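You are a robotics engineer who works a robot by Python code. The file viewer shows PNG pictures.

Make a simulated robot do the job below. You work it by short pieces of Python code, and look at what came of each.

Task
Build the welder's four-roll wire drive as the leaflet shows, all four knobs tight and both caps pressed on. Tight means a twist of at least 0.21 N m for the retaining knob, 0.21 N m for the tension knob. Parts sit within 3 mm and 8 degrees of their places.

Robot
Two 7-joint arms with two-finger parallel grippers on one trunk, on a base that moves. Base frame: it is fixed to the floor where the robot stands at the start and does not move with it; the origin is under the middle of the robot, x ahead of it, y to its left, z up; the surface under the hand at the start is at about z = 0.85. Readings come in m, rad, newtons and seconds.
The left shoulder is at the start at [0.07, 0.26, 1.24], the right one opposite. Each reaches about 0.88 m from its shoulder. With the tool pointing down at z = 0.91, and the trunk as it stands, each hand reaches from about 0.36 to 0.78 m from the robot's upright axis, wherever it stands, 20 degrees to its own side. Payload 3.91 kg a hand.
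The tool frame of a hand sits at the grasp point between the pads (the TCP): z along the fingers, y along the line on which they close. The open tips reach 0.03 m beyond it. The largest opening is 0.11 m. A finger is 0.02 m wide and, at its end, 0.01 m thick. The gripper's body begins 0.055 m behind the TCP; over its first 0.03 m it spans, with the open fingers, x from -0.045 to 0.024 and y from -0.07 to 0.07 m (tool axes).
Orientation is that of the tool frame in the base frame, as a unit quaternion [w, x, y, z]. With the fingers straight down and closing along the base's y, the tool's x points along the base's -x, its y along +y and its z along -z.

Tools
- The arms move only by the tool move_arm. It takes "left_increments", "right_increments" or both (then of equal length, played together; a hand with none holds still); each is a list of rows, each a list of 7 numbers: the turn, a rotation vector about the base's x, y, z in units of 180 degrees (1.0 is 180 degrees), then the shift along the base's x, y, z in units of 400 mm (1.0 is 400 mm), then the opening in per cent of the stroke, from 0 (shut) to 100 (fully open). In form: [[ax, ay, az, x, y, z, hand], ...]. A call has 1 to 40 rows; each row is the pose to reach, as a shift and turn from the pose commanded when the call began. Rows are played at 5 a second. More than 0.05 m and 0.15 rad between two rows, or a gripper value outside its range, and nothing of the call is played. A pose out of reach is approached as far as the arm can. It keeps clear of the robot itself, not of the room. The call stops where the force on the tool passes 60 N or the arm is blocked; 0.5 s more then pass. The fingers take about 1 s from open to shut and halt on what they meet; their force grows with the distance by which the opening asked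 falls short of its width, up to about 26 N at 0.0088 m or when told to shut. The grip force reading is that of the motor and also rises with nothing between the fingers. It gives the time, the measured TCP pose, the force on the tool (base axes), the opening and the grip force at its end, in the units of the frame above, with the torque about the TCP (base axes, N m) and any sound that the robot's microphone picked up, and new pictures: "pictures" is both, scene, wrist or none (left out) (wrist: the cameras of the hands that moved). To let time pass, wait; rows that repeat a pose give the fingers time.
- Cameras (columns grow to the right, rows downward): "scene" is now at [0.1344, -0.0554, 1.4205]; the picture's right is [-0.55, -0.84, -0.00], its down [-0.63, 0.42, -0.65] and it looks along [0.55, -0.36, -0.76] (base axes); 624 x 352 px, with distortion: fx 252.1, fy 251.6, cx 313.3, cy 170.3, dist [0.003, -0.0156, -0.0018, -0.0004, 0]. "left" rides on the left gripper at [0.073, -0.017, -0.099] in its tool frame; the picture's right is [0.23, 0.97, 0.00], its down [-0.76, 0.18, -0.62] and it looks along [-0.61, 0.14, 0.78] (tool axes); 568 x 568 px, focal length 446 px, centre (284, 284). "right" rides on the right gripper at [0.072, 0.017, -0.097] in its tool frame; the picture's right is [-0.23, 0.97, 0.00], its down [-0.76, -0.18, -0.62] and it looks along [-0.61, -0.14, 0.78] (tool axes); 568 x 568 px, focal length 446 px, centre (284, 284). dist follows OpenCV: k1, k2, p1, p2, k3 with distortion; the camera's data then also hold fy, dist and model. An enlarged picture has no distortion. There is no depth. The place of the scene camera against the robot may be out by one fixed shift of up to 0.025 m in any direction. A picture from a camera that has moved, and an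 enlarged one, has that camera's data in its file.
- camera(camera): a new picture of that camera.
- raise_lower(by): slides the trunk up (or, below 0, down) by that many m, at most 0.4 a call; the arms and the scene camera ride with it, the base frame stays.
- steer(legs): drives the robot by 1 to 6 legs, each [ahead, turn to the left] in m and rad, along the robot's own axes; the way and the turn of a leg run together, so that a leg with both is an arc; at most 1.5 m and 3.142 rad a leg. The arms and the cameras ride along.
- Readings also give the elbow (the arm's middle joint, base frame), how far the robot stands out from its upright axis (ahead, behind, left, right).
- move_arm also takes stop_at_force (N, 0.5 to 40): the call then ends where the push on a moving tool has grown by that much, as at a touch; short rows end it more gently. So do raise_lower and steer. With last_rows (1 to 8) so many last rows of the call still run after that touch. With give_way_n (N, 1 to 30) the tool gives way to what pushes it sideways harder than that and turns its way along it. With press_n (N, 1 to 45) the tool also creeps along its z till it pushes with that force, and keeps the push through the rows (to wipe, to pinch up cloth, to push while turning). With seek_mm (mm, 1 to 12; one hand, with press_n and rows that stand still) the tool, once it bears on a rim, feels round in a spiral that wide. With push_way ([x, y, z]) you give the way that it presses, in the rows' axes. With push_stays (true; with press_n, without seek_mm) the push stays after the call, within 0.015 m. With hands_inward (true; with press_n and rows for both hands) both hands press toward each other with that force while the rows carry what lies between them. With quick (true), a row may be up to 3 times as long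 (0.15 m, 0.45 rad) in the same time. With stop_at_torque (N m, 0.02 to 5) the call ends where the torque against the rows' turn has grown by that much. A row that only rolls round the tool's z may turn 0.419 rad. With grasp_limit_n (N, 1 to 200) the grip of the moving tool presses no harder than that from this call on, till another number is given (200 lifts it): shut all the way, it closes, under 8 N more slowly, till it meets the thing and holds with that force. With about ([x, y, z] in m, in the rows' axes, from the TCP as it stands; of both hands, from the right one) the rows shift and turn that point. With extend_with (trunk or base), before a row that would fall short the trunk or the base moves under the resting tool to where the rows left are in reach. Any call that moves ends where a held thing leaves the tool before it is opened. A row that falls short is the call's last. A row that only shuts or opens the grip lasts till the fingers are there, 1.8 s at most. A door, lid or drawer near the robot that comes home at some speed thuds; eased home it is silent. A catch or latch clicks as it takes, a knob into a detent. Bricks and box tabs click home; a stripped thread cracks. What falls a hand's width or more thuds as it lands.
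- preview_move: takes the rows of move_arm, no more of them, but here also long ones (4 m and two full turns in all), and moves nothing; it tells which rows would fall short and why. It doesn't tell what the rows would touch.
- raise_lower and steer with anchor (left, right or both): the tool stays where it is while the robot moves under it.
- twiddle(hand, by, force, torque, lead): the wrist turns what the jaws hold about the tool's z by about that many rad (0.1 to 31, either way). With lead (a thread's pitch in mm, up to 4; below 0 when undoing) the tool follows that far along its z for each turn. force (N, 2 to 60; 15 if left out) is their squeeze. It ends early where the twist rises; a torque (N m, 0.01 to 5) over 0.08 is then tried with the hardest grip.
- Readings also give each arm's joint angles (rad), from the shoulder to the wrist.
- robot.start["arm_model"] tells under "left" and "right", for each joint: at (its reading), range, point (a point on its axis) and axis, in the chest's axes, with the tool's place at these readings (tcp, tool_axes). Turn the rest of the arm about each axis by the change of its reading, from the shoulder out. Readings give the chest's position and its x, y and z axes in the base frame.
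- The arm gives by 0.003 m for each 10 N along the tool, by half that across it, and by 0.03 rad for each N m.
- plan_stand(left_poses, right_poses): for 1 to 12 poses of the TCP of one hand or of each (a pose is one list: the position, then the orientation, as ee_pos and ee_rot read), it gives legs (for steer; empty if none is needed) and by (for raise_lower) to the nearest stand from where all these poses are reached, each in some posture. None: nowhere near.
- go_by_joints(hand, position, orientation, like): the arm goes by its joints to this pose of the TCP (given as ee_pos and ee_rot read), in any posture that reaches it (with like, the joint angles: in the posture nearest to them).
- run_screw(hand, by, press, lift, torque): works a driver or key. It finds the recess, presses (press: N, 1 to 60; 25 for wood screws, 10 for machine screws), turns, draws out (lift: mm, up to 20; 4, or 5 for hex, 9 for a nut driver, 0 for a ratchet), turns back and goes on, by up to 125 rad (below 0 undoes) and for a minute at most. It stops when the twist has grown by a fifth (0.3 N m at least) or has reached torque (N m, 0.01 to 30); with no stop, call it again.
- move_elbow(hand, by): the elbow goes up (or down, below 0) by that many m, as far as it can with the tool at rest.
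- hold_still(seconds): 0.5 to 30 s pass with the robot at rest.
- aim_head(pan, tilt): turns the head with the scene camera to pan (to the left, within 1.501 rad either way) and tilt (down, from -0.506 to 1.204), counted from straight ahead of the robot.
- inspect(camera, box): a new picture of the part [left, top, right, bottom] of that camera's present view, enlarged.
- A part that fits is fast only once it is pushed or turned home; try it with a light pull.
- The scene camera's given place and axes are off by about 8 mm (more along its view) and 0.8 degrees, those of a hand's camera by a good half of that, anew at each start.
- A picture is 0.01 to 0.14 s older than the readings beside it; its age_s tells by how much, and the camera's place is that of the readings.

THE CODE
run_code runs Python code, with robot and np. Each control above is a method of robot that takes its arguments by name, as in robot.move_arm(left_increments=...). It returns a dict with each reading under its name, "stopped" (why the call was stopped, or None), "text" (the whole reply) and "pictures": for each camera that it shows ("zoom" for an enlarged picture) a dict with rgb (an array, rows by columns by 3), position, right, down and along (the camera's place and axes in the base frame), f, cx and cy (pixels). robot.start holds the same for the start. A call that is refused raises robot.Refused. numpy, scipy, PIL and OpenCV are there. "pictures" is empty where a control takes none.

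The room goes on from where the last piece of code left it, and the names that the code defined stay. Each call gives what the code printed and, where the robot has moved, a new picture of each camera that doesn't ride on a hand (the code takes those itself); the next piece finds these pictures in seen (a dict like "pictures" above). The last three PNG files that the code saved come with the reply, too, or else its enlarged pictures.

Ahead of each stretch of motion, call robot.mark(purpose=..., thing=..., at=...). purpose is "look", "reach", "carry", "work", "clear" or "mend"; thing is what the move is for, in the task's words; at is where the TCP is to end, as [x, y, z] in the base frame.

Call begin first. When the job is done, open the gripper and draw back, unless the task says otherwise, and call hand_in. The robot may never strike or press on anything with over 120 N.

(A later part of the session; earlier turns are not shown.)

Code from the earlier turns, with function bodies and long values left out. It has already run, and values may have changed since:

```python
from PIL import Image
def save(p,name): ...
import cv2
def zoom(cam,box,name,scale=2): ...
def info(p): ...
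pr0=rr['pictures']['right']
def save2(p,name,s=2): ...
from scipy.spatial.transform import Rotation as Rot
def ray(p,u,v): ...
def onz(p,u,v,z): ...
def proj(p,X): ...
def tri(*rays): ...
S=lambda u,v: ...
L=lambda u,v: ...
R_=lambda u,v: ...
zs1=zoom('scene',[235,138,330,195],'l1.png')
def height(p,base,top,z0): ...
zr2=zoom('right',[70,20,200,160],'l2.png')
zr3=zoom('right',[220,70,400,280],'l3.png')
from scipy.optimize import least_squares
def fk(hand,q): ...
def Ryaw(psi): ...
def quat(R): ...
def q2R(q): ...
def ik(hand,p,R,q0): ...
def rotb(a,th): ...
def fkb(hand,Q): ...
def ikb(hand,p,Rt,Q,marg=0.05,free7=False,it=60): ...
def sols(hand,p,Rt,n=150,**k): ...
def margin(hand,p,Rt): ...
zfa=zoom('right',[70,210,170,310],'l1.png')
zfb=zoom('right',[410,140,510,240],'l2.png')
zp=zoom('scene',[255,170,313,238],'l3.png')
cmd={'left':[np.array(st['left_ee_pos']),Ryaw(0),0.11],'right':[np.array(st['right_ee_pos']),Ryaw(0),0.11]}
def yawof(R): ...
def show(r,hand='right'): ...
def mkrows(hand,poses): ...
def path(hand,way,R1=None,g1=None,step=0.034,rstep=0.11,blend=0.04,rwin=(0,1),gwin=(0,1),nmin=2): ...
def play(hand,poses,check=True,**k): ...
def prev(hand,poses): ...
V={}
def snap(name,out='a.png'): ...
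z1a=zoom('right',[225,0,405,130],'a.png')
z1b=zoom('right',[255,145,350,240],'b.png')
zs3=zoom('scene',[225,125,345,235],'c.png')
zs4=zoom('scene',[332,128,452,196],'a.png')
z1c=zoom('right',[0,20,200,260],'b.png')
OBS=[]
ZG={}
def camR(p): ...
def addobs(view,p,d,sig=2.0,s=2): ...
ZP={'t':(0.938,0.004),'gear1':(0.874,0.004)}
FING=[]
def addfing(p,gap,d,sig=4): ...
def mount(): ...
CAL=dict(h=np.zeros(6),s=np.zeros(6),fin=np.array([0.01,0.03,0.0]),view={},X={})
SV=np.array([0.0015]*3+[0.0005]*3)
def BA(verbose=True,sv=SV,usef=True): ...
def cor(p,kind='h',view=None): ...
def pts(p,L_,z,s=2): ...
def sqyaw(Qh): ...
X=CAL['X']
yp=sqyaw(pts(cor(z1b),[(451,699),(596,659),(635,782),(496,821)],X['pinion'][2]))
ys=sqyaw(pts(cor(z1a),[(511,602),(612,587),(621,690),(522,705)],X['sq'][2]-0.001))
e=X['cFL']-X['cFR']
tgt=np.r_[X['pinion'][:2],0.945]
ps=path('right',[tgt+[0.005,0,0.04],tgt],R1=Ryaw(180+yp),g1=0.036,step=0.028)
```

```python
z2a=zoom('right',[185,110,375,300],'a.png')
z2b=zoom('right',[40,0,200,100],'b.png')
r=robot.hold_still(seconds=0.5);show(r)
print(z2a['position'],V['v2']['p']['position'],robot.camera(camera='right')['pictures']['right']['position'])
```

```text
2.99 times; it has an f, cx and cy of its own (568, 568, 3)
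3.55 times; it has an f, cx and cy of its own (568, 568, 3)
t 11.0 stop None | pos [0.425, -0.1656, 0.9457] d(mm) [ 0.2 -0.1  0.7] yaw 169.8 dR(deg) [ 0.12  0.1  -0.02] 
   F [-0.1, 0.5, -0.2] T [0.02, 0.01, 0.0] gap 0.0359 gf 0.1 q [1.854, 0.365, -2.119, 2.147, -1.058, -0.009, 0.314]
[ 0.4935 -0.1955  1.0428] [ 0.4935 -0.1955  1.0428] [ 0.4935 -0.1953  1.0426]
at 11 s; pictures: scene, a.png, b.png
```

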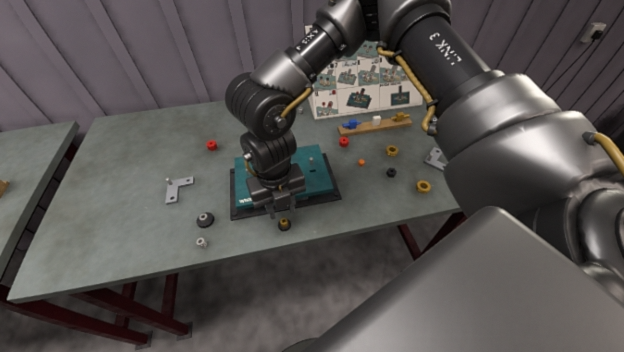

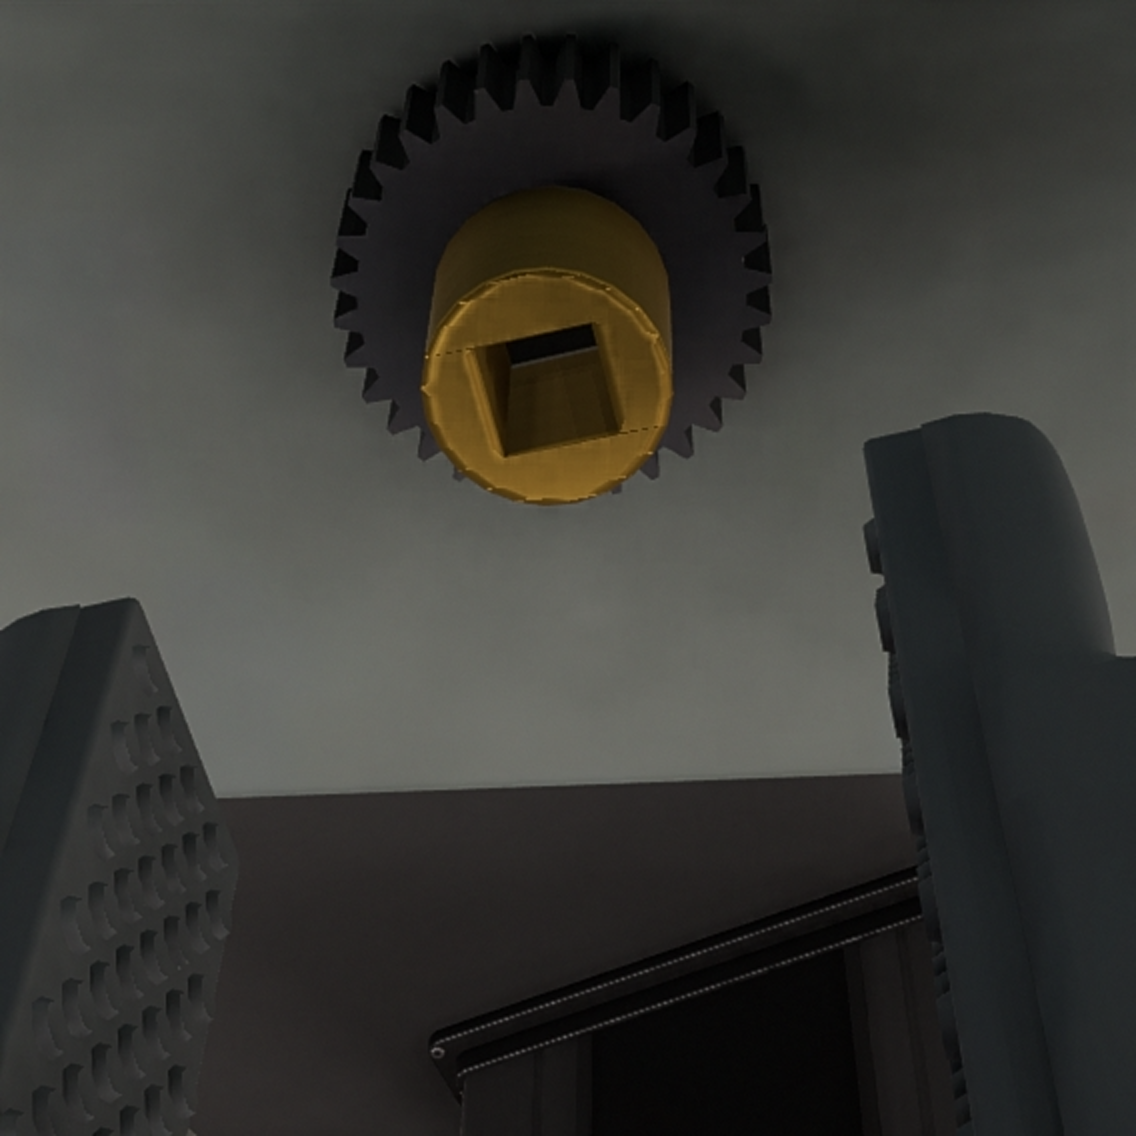

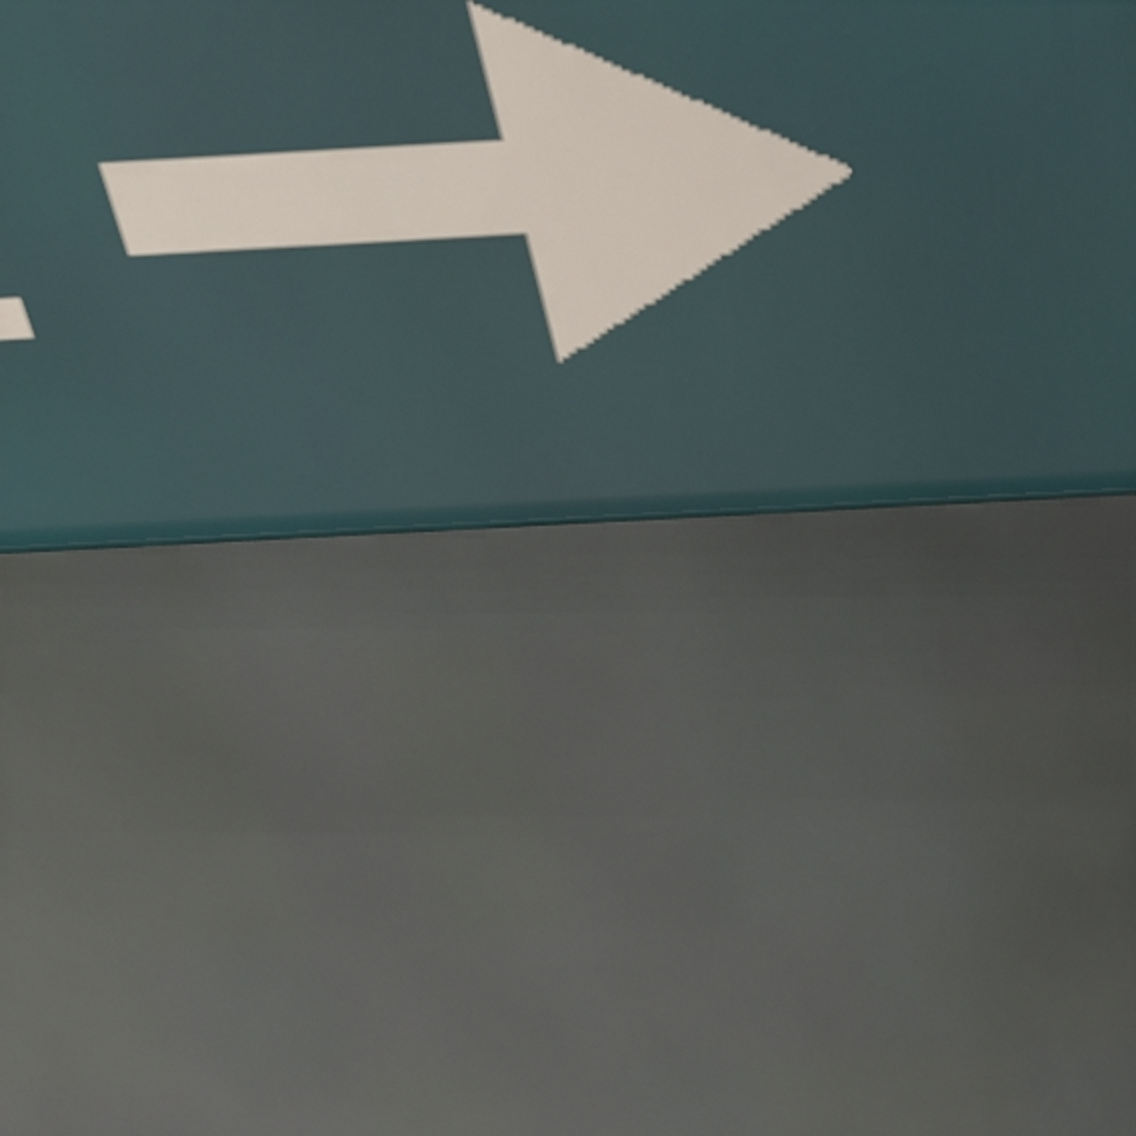

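```python
addobs('v2',z2a,dict(pinion=(547,390)))
addobs('v2',z2b,dict(arrow=(857,171),arr_a=(98,163),arr_b=(128,256),arr_c=(559,364)))
addobs('v1',z1c,dict(arr_a=(881,598),arr_b=(888,626),arr_c=(1031,646)))
for k in ('arr_a','arr_b','arr_c'): ZG[k]='plate'
addfing(z2a,0.0359,{(1,-1):(135,594),(-1,-1):(241,866),(1,1):(863,439)},sig=4)
BA(['pinion','sq','sL','sR','arrow','gear1','armA_in','tL','tR'])
X=CAL['X']
# heights on the pinion: points on the near side of hub foot / gear top / gear foot
def circ_z(p,c,r,U,W,s=2):
    o,d=ray(p,U/s,W/s);zs=np.linspace(0.83,1.0,3401);Pz=o+d*((zs-o[2])/d[2])[:,None]
    e=np.linalg.norm(Pz[:,:2]-c[:2],axis=1)-r;i=np.where(np.sign(e[1:])!=np.sign(e[:-1]))[0];return zs[i]
c2=cor(z2a,view='v2')
print('hub r',[np.linalg.norm(onz(c2,u/2,v/2,X['pinion'][2]-0.0005)[:2]-X['pinion'][:2]) for u,v in[(421,390),(672,385),(547,505)]])
print('hub foot z',circ_z(c2,X['pinion'],0.009,553,186))
for z in(0.857,0.859,0.861): print(z,[np.linalg.norm(onz(c2,u/2,v/2,z)[:2]-X['pinion'][:2]).round(4) for u,v in[(332,283),(772,276),(567,76),(617,492)]])
print('gear foot',circ_z(c2,X['pinion'],0.017,570,35))
```

```text
hand rot(deg) [-0.7  -0.7  -0.11] t(mm) [  6.1  -2.5 -19.8] +- [0.24 0.18 0.1 ] [0.6 2.1 2.9]
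scene [ 0.22 -0.16  0.74] [  9.5  -3.  -15. ] fin [10.8 33.4  4.3] [0.1 3.4 0.4]
rms 0.38 bad [] fing [-1.6  0.2 -0.1  0.7  1.  -0.4  0.4 -3.9  1.3 -0.5  1.9  0.5 -3.6  0.8]
s0 [-0.  0.  0.] [0. 0. 0.]
s1 [ 0. -0. -0.] [-0. -0. -0.]
v0 [-0.15 -0.2   0.07] [-0.4  0.6  0.5]
v1 [0.04 0.05 0.08] [ 0.2 -0.3  0.1]
v2 [-0.06 -0.02 -0.05] [-0.5  1.5  0.3]
pinion [ 0.4277 -0.1667  0.8811] [0.8 0.6 3.8]
sq [ 0.5025 -0.2119  0.9331] [0.6 0.5 3.7]
sL [ 0.5287 -0.1855  0.9458] [0.6 0.6 3.6]
sR [ 0.5044 -0.2493  0.9458] [0.6 0.5 3.6]
arrow [ 0.4965 -0.1616  0.9095] [0.6 0.6 3.7]
gear1 [ 0.5579 -0.0036  0.874 ] [4.5 1.5 4. ]
armA_in [ 0.3564 -0.6623  0.8661] [1.2 1.7 4.4]
tL [ 0.6189 -0.2195  0.9479] [5.6 2.  4. ]
tR [ 0.5941 -0.2845  0.9479] [5.3 2.7 4. ]
hub r [np.float64(0.009054509700554316), np.float64(0.008916760865487604), np.float64(0.009404147557328546)]
hub foot z [0.8661]
0.857 [np.float64(0.0179), np.float64(0.0172), np.float64(0.0139), np.float64(0.0213)]
0.859 [np.float64(0.0175), np.float64(0.017), np.float64(0.0146), np.float64(0.0203)]
0.861 [np.float64(0.0172), np.float64(0.0168), np.float64(0.0153), np.float64(0.0193)]
gear foot [0.8572]
at 11 s; pictures: none, as the robot has not moved
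```

```python
del FING[-3:]
z2c=zoom('right',[195,150,345,300],'a.png')
```

```text
3.79 times; it has an f, cx and cy of its own (568, 568, 3)
at 11 s; pictures: a.png
```

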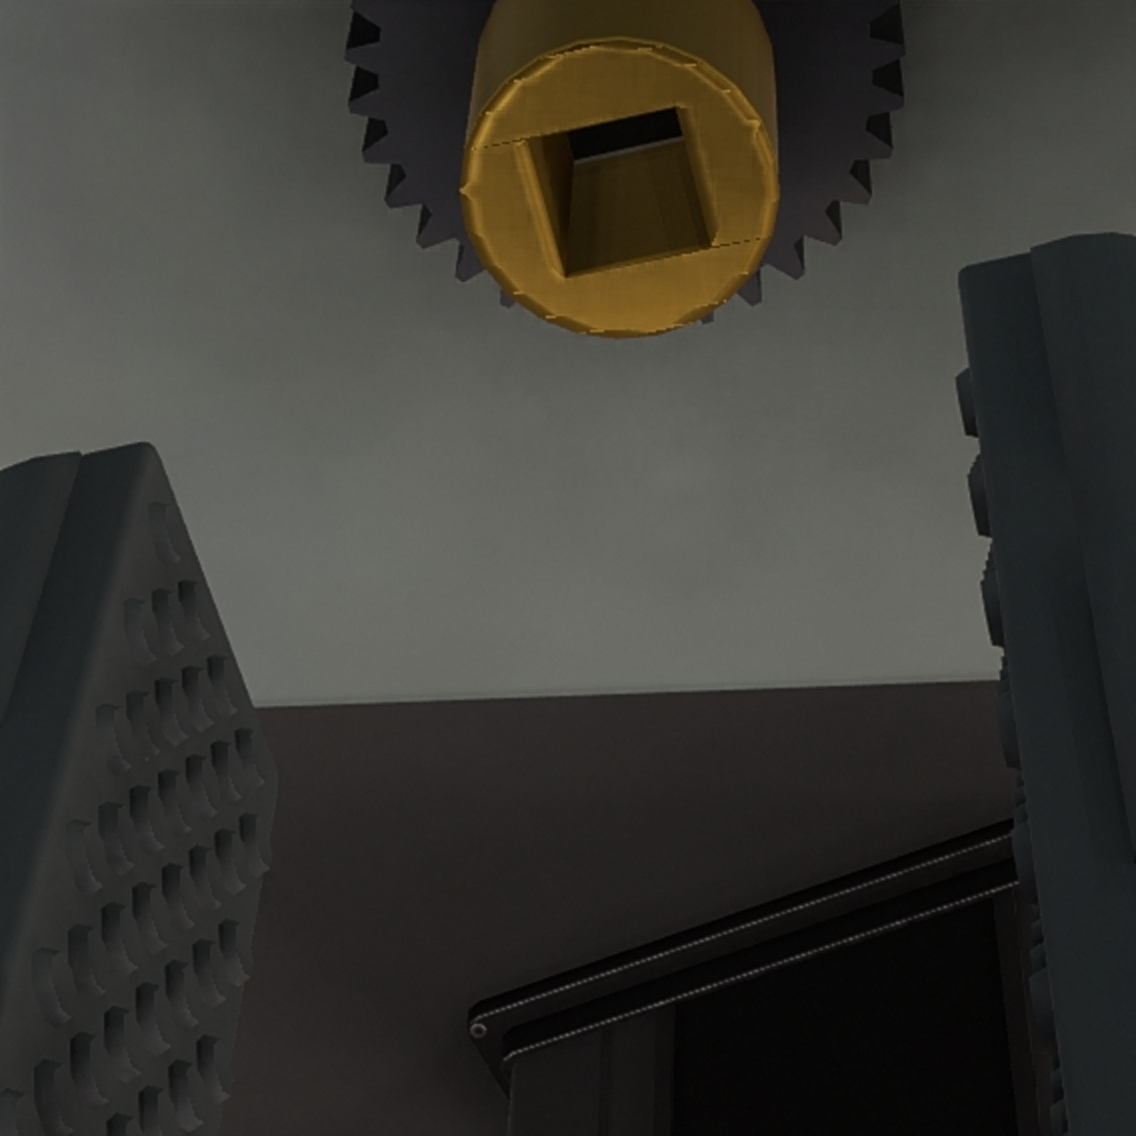

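```python
addfing(z2c,0.0359,{(1,-1):(151,438),(-1,-1):(281,777),(1,1):(958,269)},sig=4)
BA(['pinion','sq','sL','sR','arrow','gear1','armA_in','tL','tR'])
X=CAL['X']
c2=cor(z2a,view='v2')
print('hub r',[np.linalg.norm(onz(c2,u/2,v/2,X['pinion'][2]-0.0005)[:2]-X['pinion'][:2]) for u,v in[(421,390),(672,385),(547,505)]])
print('hub foot z',circ_z(c2,X['pinion'],0.009,553,186))
zz=circ_z(c2,X['pinion'],0.009,553,186)[0]
print([np.linalg.norm(onz(c2,u/2,v/2,zz)[:2]-X['pinion'][:2]).round(4) for u,v in[(332,283),(772,276),(567,76),(617,492)]])
print('gear foot',circ_z(c2,X['pinion'],0.0168,570,35))
```

```text
hand rot(deg) [-0.02 -0.31 -0.24] t(mm) [  4.6  -1.5 -10.8] +- [0.18 0.14 0.1 ] [0.4 2.  2.5]
scene [-0.1  -0.41  0.37] [11.7 -0.3 -9.3] fin [10.1 32.9  0.9] [0.1 3.1 0.2]
rms 0.31 bad [] fing [-0.3 -0.5 -0.   0.2  0.7  0.9 -0.3 -3.4  0.4 -0.4  0.3  2.5 -0.5 -0.1]
s0 [-0.  0.  0.] [ 0. -0.  0.]
s1 [ 0. -0. -0.] [-0.  0. -0.]
v0 [-0.02 -0.06  0.02] [-0.1  0.1  0.1]
v1 [0.01 0.02 0.02] [ 0.1 -0.2  0.3]
v2 [-0.01 -0.01 -0.03] [-0.3  0.3 -0.1]
pinion [ 0.4254 -0.1656  0.8742] [0.6 0.5 3.4]
sq [ 0.4996 -0.2098  0.9271] [0.5 0.5 3.3]
sL [ 0.5254 -0.1833  0.9399] [0.5 0.5 3.3]
sR [ 0.5016 -0.2468  0.9399] [0.5 0.5 3.3]
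arrow [ 0.4935 -0.1598  0.9029] [0.5 0.5 3.3]
gear1 [ 0.5485 -0.0026  0.874 ] [4.2 1.4 4. ]
armA_in [ 0.3576 -0.66    0.8591] [1.1 1.5 4. ]
tL [ 0.6088 -0.2145  0.9479] [5.3 1.8 4. ]
tR [ 0.5848 -0.2784  0.9479] [5.  2.4 4. ]
hub r [np.float64(0.009024935944614424), np.float64(0.008841320060892098), np.float64(0.009268193951642011)]
hub foot z [0.8591]
[np.float64(0.0166), np.float64(0.0166), np.float64(0.017), np.float64(0.0164)]
gear foot [0.8494]
at 11 s; pictures: none, as the robot has not moved
```

```python
from scipy.ndimage import map_coordinates, gaussian_filter
TIP=CAL['fin'][1];ZT=0.8494
def tcp_of(p):
    tm,Rm=mount();Rt=camR(p)@Rm.T;return np.array(p['position'])-Rt@tm,Rt
def fitcirc(p,c,r0,band=0.001,sign=0,ang=None,iters=3,ch=None,fixr=False):
    """circle in the level plane z=c[2]; sign +1: brighter inside"""
    im=np.asarray(p['rgb']).astype(float);im=gaussian_filter(im,(1,1,0))
    if ch is not None: im=(im@np.array(ch,float))[...,None]
    elif sign: im=im.mean(2,keepdims=True)
    c=np.array(c,float);r=r0;th=np.radians(np.arange(0,360,4.) if ang is None else ang)
    for it in range(iters):
        rs=r+np.linspace(-band,band,61);U=np.stack([np.cos(th),np.sin(th)],1)
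        Pw=np.concatenate([c[:2]+U[:,None]*rs[None,:,None],np.full((len(th),len(rs),1),c[2])],2)
        uv=proj(p,Pw.reshape(-1,3))-0.5
        I=np.stack([map_coordinates(im[...,k],[uv[:,1],uv[:,0]],order=1,mode='nearest') for k in range(im.shape[2])],1).reshape(len(th),len(rs),-1)
        G=np.gradient(I,axis=1);G=-sign*G[...,0] if sign else np.linalg.norm(G,axis=2)
        j=G[:,2:-2].argmax(1)+2;w=G[np.arange(len(th)),j].clip(0);w=np.minimum(w/(np.median(w)+1e-9),1)
        E=c[:2]+U*rs[j][:,None]
        s=least_squares(lambda x:np.r_[w*(np.linalg.norm(E-x[:2],axis=1)-x[2])/1e-4,(x[2]-r0)*(1e6 if fixr else 0)],np.r_[c[:2],r],loss='cauchy',x_scale=1e-3)
        c[:2]=s.x[:2];r=s.x[2];band=max(band*0.6,0.0004)
    return c,r,float(np.mean(np.abs(np.linalg.norm(E-c[:2],axis=1)-r)<1.5e-4))
def draw(p,circs=(),name='a.png',polys=(),s=2,ret=False):
    im=cv2.resize(np.asarray(p['rgb']).astype(np.uint8),None,fx=s,fy=s,interpolation=cv2.INTER_CUBIC)
    im=(255*(im/255.)**0.75).astype(np.uint8)
    th=np.linspace(0,2*np.pi,49)
    for c,r,*col in circs:
        uv=proj(p,np.array(c)+np.c_[r*np.cos(th),r*np.sin(th),0*th])*s-0.5
        for q in uv[:-1]: cv2.circle(im,tuple(np.round(q).astype(int).tolist()),1,col[0] if col else (0,255,0),-1)
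        cv2.drawMarker(im,tuple(np.round(proj(p,c)[0]*s).astype(int).tolist()),col[0] if col else (0,255,0),cv2.MARKER_CROSS,8,1)
    for Pl in polys:
        cv2.polylines(im,[np.round(proj(p,Pl)*s-0.5).astype(np.int32)],True,(255,0,255),1)
    if ret: return im
    Image.fromarray(im).save(name)
def zat(Xs,half,cam='right',base=None):
    """enlarged picture round world points, with corrected camera"""
    kind='h' if cam=='right' else 's'
    b=cor(base if base is not None else robot.camera(camera=cam)['pictures'][cam],kind)
    Xs=np.atleast_2d(Xs);Pp=np.concatenate([Xs+np.array(d)*half for d in [(1,0,0),(-1,0,0),(0,1,0),(0,-1,0)]])
    uv=proj(b,Pp);H,W=b['rgb'].shape[:2];lo=uv.min(0);hi=uv.max(0)
    box=[int(max(0,lo[0])),int(max(0,lo[1])),int(min(W,hi[0]+1)),int(min(H,hi[1]+1))]
    z=robot.inspect(camera=cam,box=box)['pictures']['zoom'];q=cor(z,kind);q['raw']=z;return q
def hold(hand,g=None,n=1): 
    c=cmd[hand];return [(c[0].copy(),c[1],c[2] if g is None else g)]*n
def chain(hand,*segs):
    """join segments; each is a function giving poses from the pose reached before"""
    keep=[cmd[hand][0].copy(),cmd[hand][1],cmd[hand][2]];out=[]
    for s in segs:
        out+=s();cmd[hand]=[np.array(out[-1][0]),out[-1][1],out[-1][2]]
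    cmd[hand]=keep;return out
H='right'
pz=cor(z2c);c,r_,q_=fitcirc(pz,X['pinion']-[0,0,0.0005],0.009);print(c,r_,q_)
t,Rt=tcp_of(z2c);print('tcp',t,'cmd',cmd[H][0])
tg_=cmd[H][0]+np.r_[c[:2]-t[:2],0.862+TIP-t[2]];print(tg_)
r=play(H,chain(H,lambda:path(H,[tg_],step=0.02),lambda:hold(H,0.0)))
p=snap('g_pin','a.png')
zg=zat(X['pinion'],0.022,base=p)
c,r_,q_=fitcirc(zg,X['pinion']-[0,0,0.0005],0.009);t,Rt=tcp_of(p);print(c,r_,q_,'in tool',Rt.T@(c-t));draw(zg,[(c,r_)],'a.png')
```

```text
[ 0.4252 -0.1661  0.8737] 0.008682669151130381 0.5888888888888889
tcp [ 0.4255 -0.166   0.9449] cmd [ 0.4248 -0.1655  0.945 ]
[ 0.4245 -0.1657  0.895 ]
t 12.9 stop None | pos [0.4253, -0.1652, 0.894] d(mm) [ 0.8  0.5 -1. ] yaw 169.7 dR(deg) [ 0.11 -0.01 -0.13] 
   F [0.1, 0.2, -0.3] T [0.03, 0.02, 0.01] gap 0.0165 gf 26.1 q [1.752, 0.344, -2.173, 2.086, -1.012, -0.103, 0.269]
   > right joints allow a turn about the tool's z of: [2.793, -3.316]
cam in tool [ 0.0722  0.0163 -0.0987] [-0.6068 -0.1418  0.7821] [-0.2273  0.9738  0.0002]
[ 0.426  -0.1652  0.8737] 0.00892282493443695 0.7333333333333333 in tool [0.0005 0.0002 0.021 ]
at 13 s; pictures: scene, a.png
```

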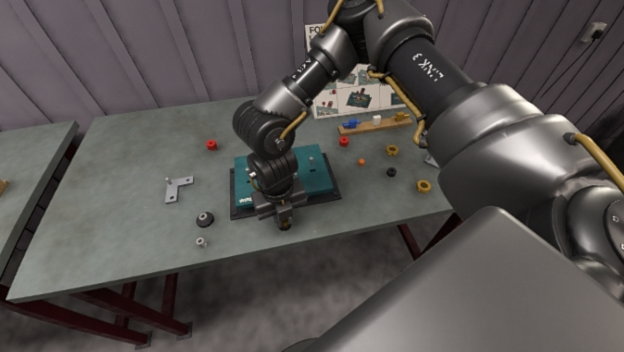

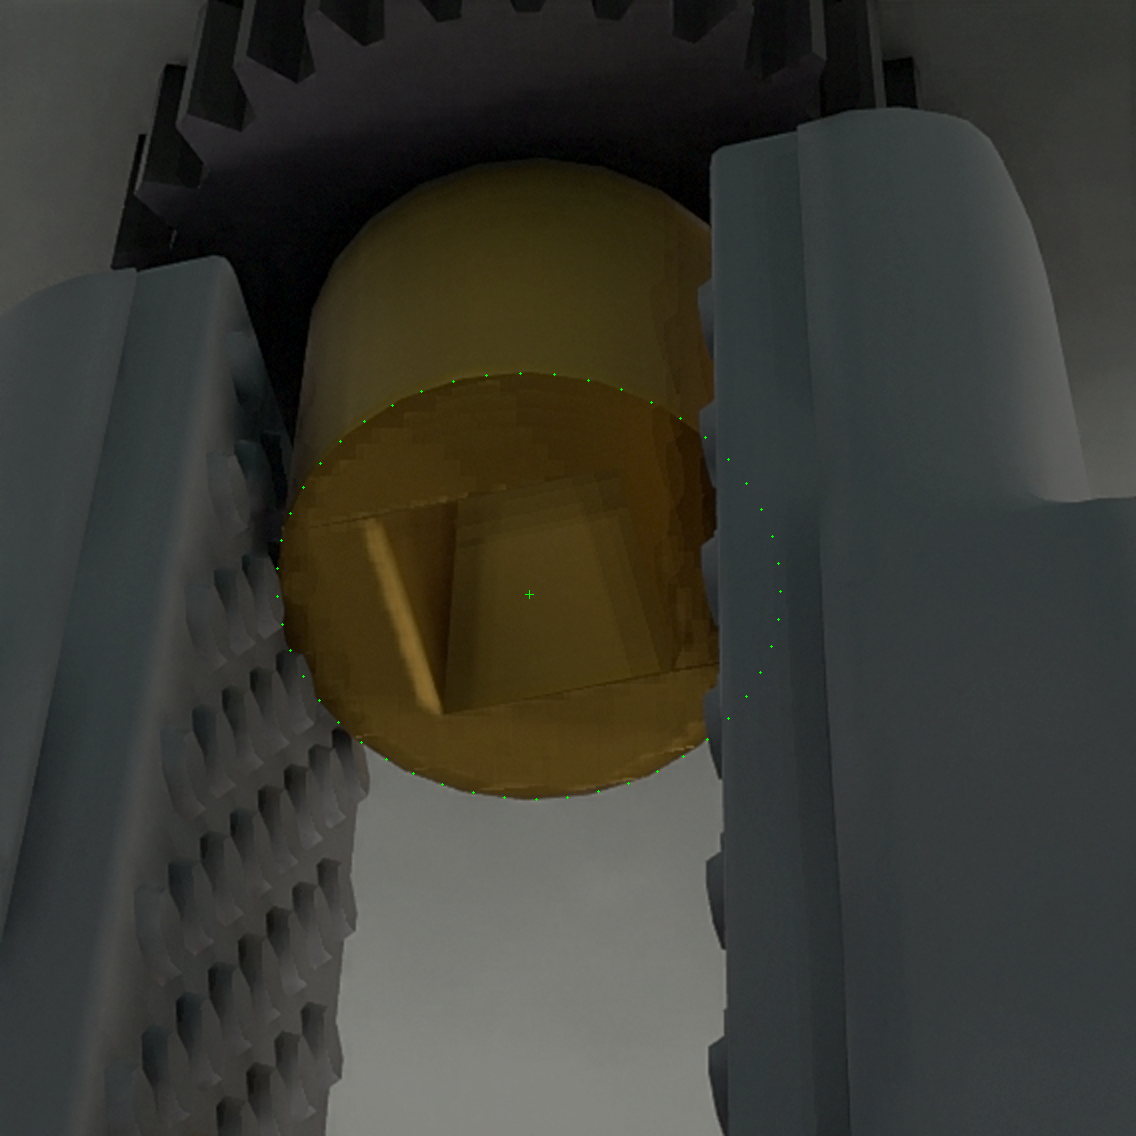

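```python
held=np.array([0.0005,0.0002,0.021]);hb=0.021+0.0243
Rg=Ryaw(159.9)
tg_=np.r_[X['sq'][:2]-(Rg@held)[:2],X['sq'][2]+0.036+hb]
robot.mark(purpose='carry',thing='pinion',at=[*tg_[:2],0.9029+hb])
c0=cmd[H][0]
r=play(H,path(H,[np.r_[c0[:2],tg_[2]+0.005],tg_],R1=Rg,step=0.03,blend=0.05,rwin=(0.1,0.9))+[(tg_,Rg,0.0)])
p=snap('v3','a.png')
z3=zat([X['sL'],X['sR'],X['sq'],X['M_bl']],0.008,base=p)
draw(z3,[(X['sL'],0.003),(X['sR'],0.003),(X['sq'],0.003)],'b.png',polys=[[X[k] for k in('M_bl','M_br','M_fr','M_fl')]])
t,Rt=tcp_of(p);Xh=t+Rt@held
zg=zat(Xh,0.022,base=p);c,r_,q_=fitcirc(zg,Xh,0.009);print(r_,q_,'in tool',Rt.T@(c-t));draw(zg,[(c,r_)],'c.png')
```

```text
t 15.3 stop None | pos [0.4994, -0.2101, 1.0071] d(mm) [ 0.2 -0.7 -1.3] yaw 160.0 dR(deg) [0.02 0.11 0.06] 
   F [0.5, -0.2, 0.0] T [-0.01, 0.01, 0.04] gap 0.0165 gf 26.3 q [1.993, 0.457, -2.133, 1.932, -1.1, 0.229, 0.201]
   > right joints allow a turn about the tool's z of: [2.793, -3.316]
cam in tool [ 0.0721  0.015  -0.0977] [-0.6049 -0.1426  0.7834] [-0.2278  0.9737  0.0013]
0.00890620141122026 0.7666666666666667 in tool [ 0.0006 -0.0002  0.021 ]
at 15 s; pictures: scene, a.png, b.png, c.png
```

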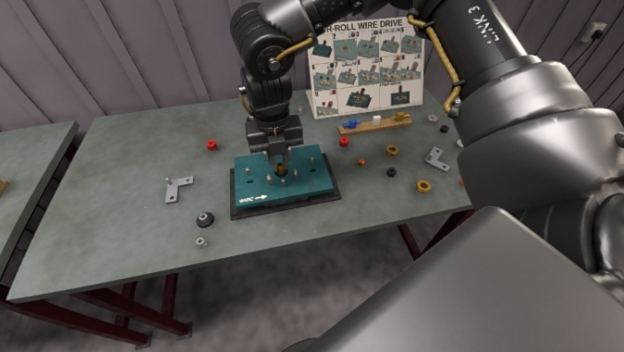

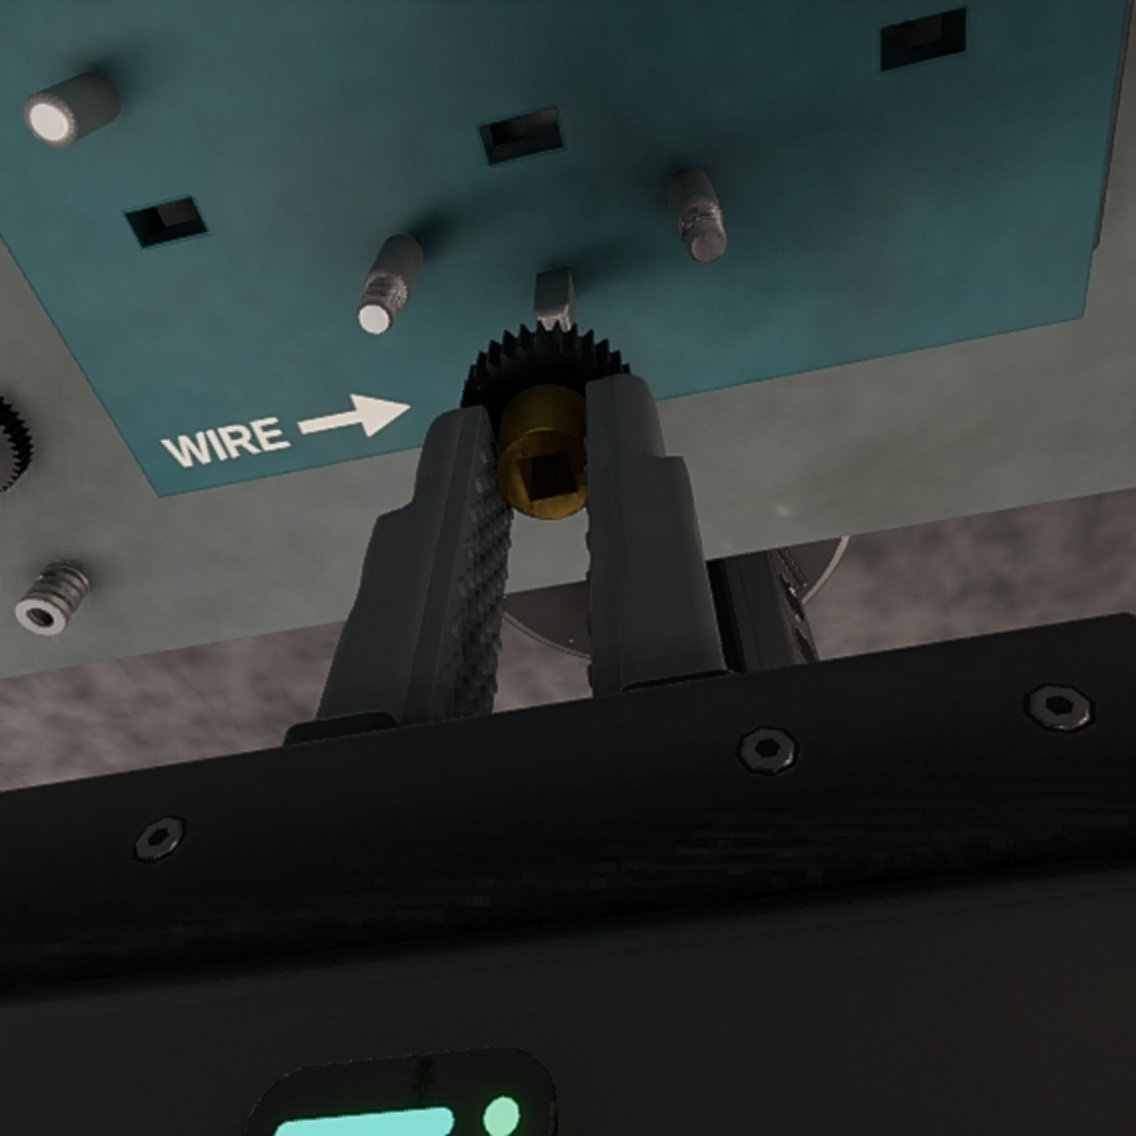

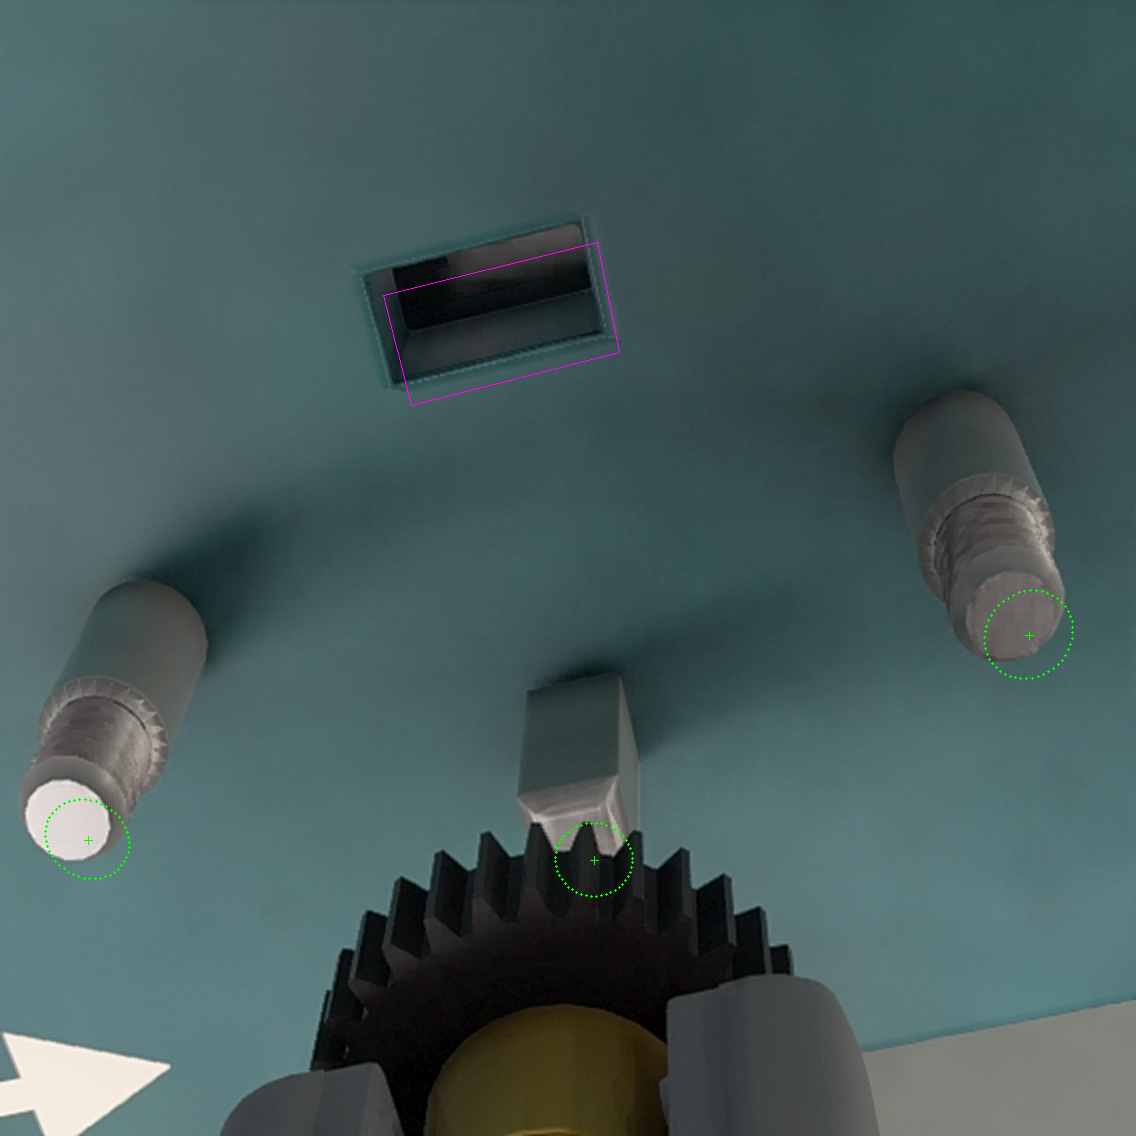

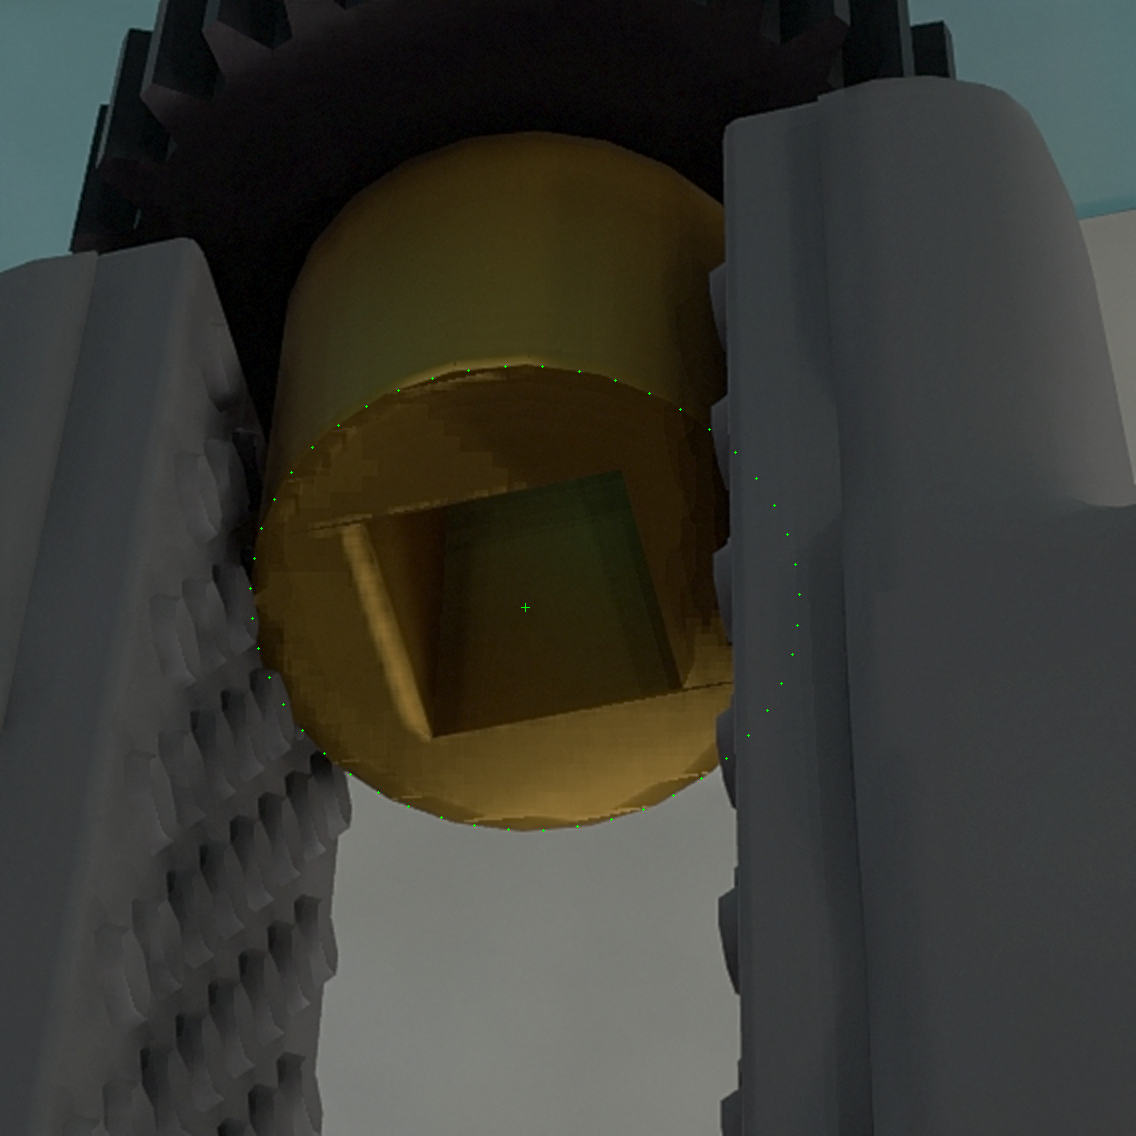

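```python
addobs('v3',z3['raw'],dict(sL=(68,820),sR=(1010,614),M_bl=(364,275),M_br=(582,222),M_fr=(603,333),M_fl=(391,383),arrow=(174,1066)))
addobs('v3',V['v3']['p'],dict(pL=(49,121),L_bl=(127,213),L_br=(192,197),L_fr=(207,232),L_fl=(143,248),R_bl=(880,31),R_br=(965,9),R_fr=(965,49),R_fl=(880,70),cFL=(160,496),cFR=(1083,316),spring1=(40,616)),sig=1.2)
addobs('v1',z1c,dict(spring1=(191,1055)))
SV=np.array([0.0018]*3+[0.0006]*3)
BA(['pinion','sq','sL','sR','arrow','pL','pR','spring1','armA_in'],sv=SV)
X=CAL['X']
for k,v in V.items():
    if 'cmd' in v:
        t,Rt=tcp_of(v['p']);s=f"{k} ee-cmd {np.round(1000*(v['tcp']-v['cmd'][0]),1)} cam-cmd {np.round(1000*(t-v['cmd'][0]),1)} rot ee {np.degrees(Rot.from_matrix(v['R']@v['cmd'][1].T).as_rotvec()).round(2)} cam {np.degrees(Rot.from_matrix(Rt@v['cmd'][1].T).as_rotvec()).round(2)}"
        if k in CAL['view']:
            q=cor(v['p'],view=k);q0=cor(v['p']);D=camR(q)@camR(q0).T;t2=q['position']+D@(t-q0['position'])
            s+=f" fit-cmd {np.round(1000*(t2-v['cmd'][0]),1)} {np.degrees(Rot.from_matrix(D@Rt@v['cmd'][1].T).as_rotvec()).round(2)}"
        print(s)
```

```text
hand rot(deg) [-0.04 -0.3  -0.26] t(mm) [  5.   -1.5 -10.8] +- [0.17 0.14 0.1 ] [0.4 1.9 2.5]
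scene [-0.12 -0.42  0.37] [11.7 -0.5 -8.9] fin [10.1 32.8  0.9] [0.1 3.1 0.2]
rms 0.4 bad [] fing [-0.3 -0.6 -0.   0.2  0.7  1.  -0.3 -3.2  0.4 -0.4  0.3  2.5 -0.4 -0.1]
s0 [-0.  0.  0.] [ 0. -0.  0.]
s1 [ 0. -0. -0.] [-0.  0. -0.]
v0 [-0.02 -0.1   0.01] [-0.3  0.1  0.2]
v1 [ 0.04 -0.    0.01] [-0.2 -0.5  0.2]
v2 [ 0.02 -0.04 -0.04] [-0.6  0.  -0.1]
v3 [-0.08  0.07  0.01] [ 0.6  0.7 -0. ]
pinion [ 0.4256 -0.1658  0.8739] [0.7 0.6 3.4]
sq [ 0.4999 -0.2099  0.9267] [0.5 0.5 3.3]
sL [ 0.5257 -0.1834  0.9395] [0.5 0.5 3.2]
sR [ 0.5019 -0.247   0.9395] [0.5 0.5 3.2]
arrow [ 0.4937 -0.1599  0.9025] [0.5 0.6 3.3]
pL [ 0.5873 -0.1503  0.9241] [0.6 0.8 3.3]
pR [ 0.5266 -0.3127  0.9241] [0.8 0.7 3.3]
spring1 [0.4898 0.0236 0.8708] [1.2 3.7 4.9]
armA_in [ 0.3578 -0.6602  0.8587] [1.2 1.5 3.9]
v1 ee-cmd [-0.1  0.   0. ] cam-cmd [ 0.3 -0.  -0.1] rot ee [-0.23  0.03 -0.06] cam [-0.13  0.   -0.06] fit-cmd [ 0.7 -0.  -0.6] [-0.15 -0.03 -0.07]
v2 ee-cmd [ 0.2 -0.3  0.9] cam-cmd [ 0.5 -1.  -0. ] rot ee [ 0.12  0.1  -0.02] cam [ 0.13  0.11 -0.04] fit-cmd [ 0.9 -0.4  0.1] [ 0.17  0.07 -0.03]
g_pin ee-cmd [ 0.8  0.5 -1. ] cam-cmd [ 1.   0.4 -0.2] rot ee [ 0.11 -0.01 -0.13] cam [ 0.12  0.04 -0.13]
v3 ee-cmd [ 0.2 -0.7 -1.3] cam-cmd [ 0.9  0.5 -1.6] rot ee [0.02 0.11 0.06] cam [0.03 0.03 0.04] fit-cmd [-0.2  0.2 -1.1] [0.02 0.13 0.07]
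at 15 s; pictures: none, as the robot has not moved
```

```python
def truetcp(k):
    v=V[k];t,Rt=tcp_of(v['p']);q=cor(v['p'],view=k);q0=cor(v['p']);D=camR(q)@camR(q0).T
    return q['position']+D@(t-q0['position']),D@Rt
t,Rt=truetcp('v3');t0,Rt0=tcp_of(V['v3']['p'])
held=Rt0.T@(c-t0);print('held',held)
Qh=pts(zg,[(348,523),(622,470),(685,686),(431,739)],c[2]);print('square in hand',sqyaw(Qh))
bot=t+Rt@(held+[0,0,0.0243]);d=X['sq']-bot;print('delta',d)
tg_=cmd[H][0]+d+[0,0,0.004]
r=play(H,path(H,[tg_],step=0.018))
p=snap('v4',None)
z4=zat([X['sL'],X['sR'],X['sq'],X['M_bl']],0.008,base=p)
cs=[fitcirc(z4,X[k],0.0029,band=0.0015,sign=1) for k in('sL','sR')]
for k,(c_,r_,q_) in zip(('sL','sR'),cs): print(k,1000*(c_-X[k]),r_,q_)
draw(z4,[c_[:2] for c_ in cs],'b.png',polys=[[X[k] for k in('M_bl','M_br','M_fr','M_fl')]])
t,Rt=tcp_of(p);print('bottom-sq',1000*(t+Rt@(held+[0,0,0.0243])-X['sq']))
```

```text
held [ 0.0006 -0.0002  0.021 ]
sides [-20.4 -19.1 -18.9 -16.9] [np.float64(9.0), np.float64(8.5), np.float64(8.7), np.float64(8.7)] mid [ 0.5008 -0.2089  0.9857]
square in hand -18.82114634548073
delta [ 0.0003 -0.0007 -0.0353]
t 16.1 stop None | pos [0.4995, -0.2099, 0.9752] d(mm) [-0.   0.2 -1.9] yaw 160.0 dR(deg) [0.02 0.11 0.06] 
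   F [0.1, 0.1, -1.0] T [-0.04, 0.0, 0.0] gap 0.0165 gf 25.7 q [1.925, 0.45, -2.149, 1.909, -1.077, 0.168, 0.185]
   > right joints allow a turn about the tool's z of: [2.793, -3.142]
cam in tool [ 0.0728  0.015  -0.0989] [-0.6053 -0.1425  0.7831] [-0.2261  0.9741  0.0025]
sL [-0.5283  1.2885  0.    ] 0.0030021252401325645 1.0
sR [0.4757 0.5881 0.    ] 0.0038295431136206983 0.5777777777777777
bottom-sq [1.2607 0.7574 3.8984]
at 16 s; pictures: scene, b.png
```

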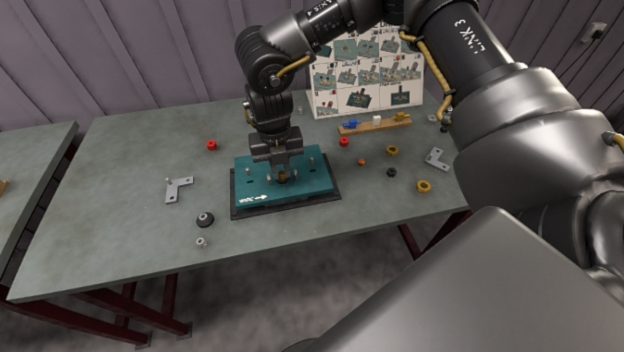

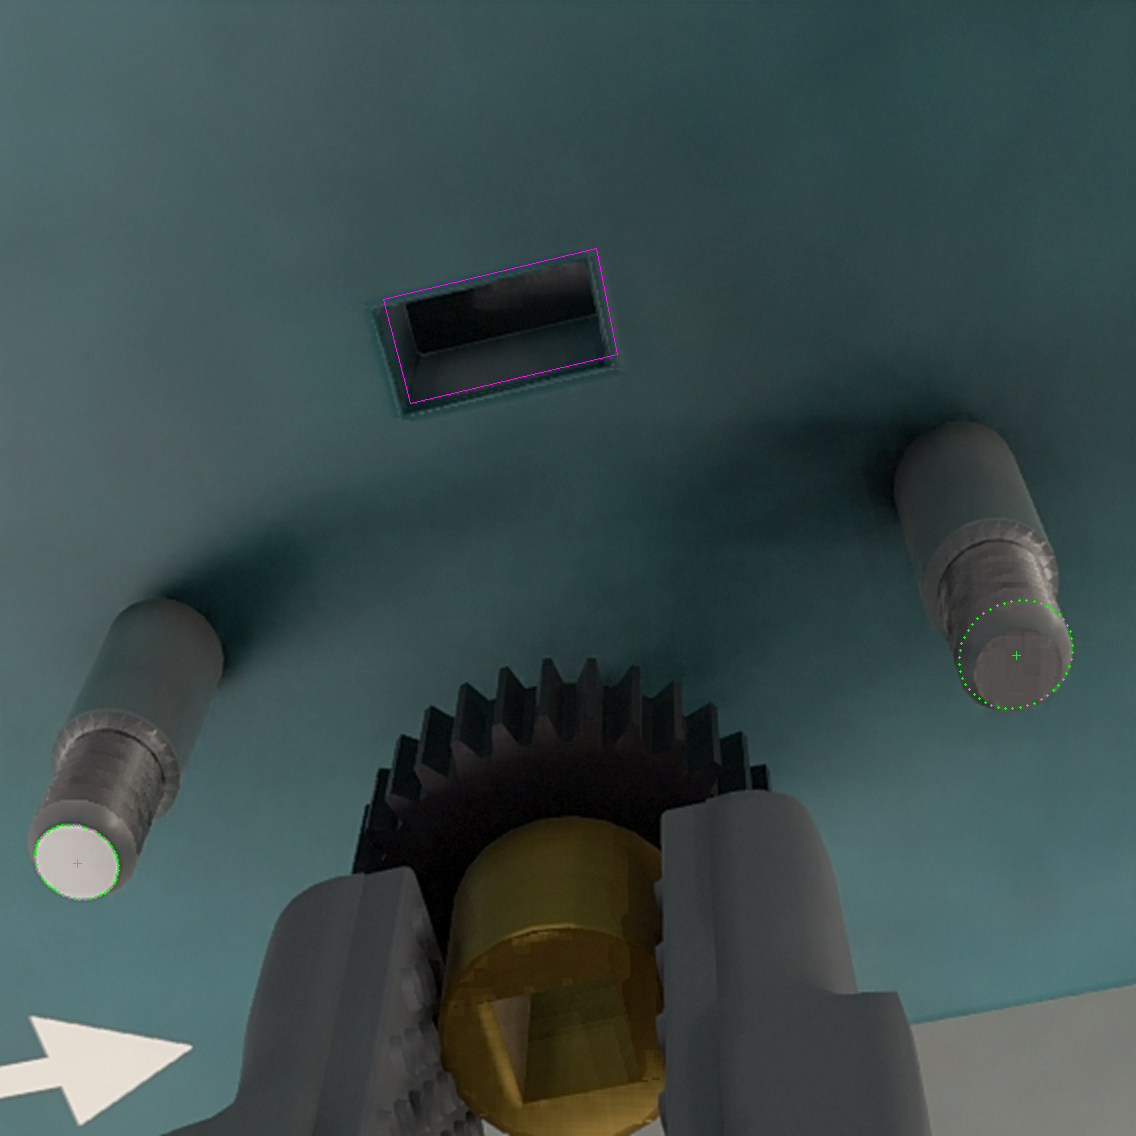

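```python
addobs('v4',z4['raw'],dict(sL=(77,863),sR=(1019,671),M_bl=(377,311),M_br=(590,260),M_fr=(611,366),M_fl=(402,414),arrow=(197,1046)))
save2(V['v4']['p'],'a.png')
BA(['sq','sL','sR'],sv=SV);X=CAL['X']
t,Rt=truetcp('v4');print('true-cmd',1000*(t-cmd[H][0]),'bottom-sq',1000*(t+Rt@(held+[0,0,0.0243])-X['sq']))
zsx=zat(X['sq'],0.04,cam='scene');draw(zsx,[(X['sq'],0.003),(X['sL'],0.003),(X['sR'],0.003),(t+Rt@held,0.009)],'b.png')
```

```text
hand rot(deg) [-0.02 -0.29 -0.25] t(mm) [  5.2  -1.5 -10.6] +- [0.17 0.14 0.1 ] [0.4 1.9 2.5]
scene [-0.16 -0.39  0.37] [11.4 -1.2 -8.2] fin [10.1 32.8  0.9] [0.1 3.1 0.2]
rms 0.4 bad [] fing [-0.3 -0.6 -0.   0.2  0.7  1.  -0.3 -3.2  0.4 -0.4  0.3  2.6 -0.4 -0.1]
s0 [-0.  0.  0.] [ 0. -0.  0.]
s1 [ 0. -0. -0.] [-0.  0. -0.]
v0 [-0.02 -0.09  0.02] [-0.2  0.1  0.2]
v1 [ 0.03 -0.    0.  ] [-0.3 -0.3  0.3]
v2 [ 0.01 -0.05 -0.05] [-0.7  0.2 -0.3]
v3 [-0.08  0.07  0.01] [ 0.5  1.  -0. ]
v4 [0.02 0.   0.02] [ 0.3 -0.6  0.1]
sq [ 0.4997 -0.2099  0.9272] [0.5 0.4 3.3]
sL [ 0.5255 -0.1835  0.9401] [0.4 0.5 3.2]
sR [ 0.5017 -0.2469  0.9401] [0.4 0.4 3.2]
true-cmd [ 1.208   0.3604 -1.5999] bottom-sq [1.6239 0.2357 2.9737]
at 16 s; pictures: a.png, b.png
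```

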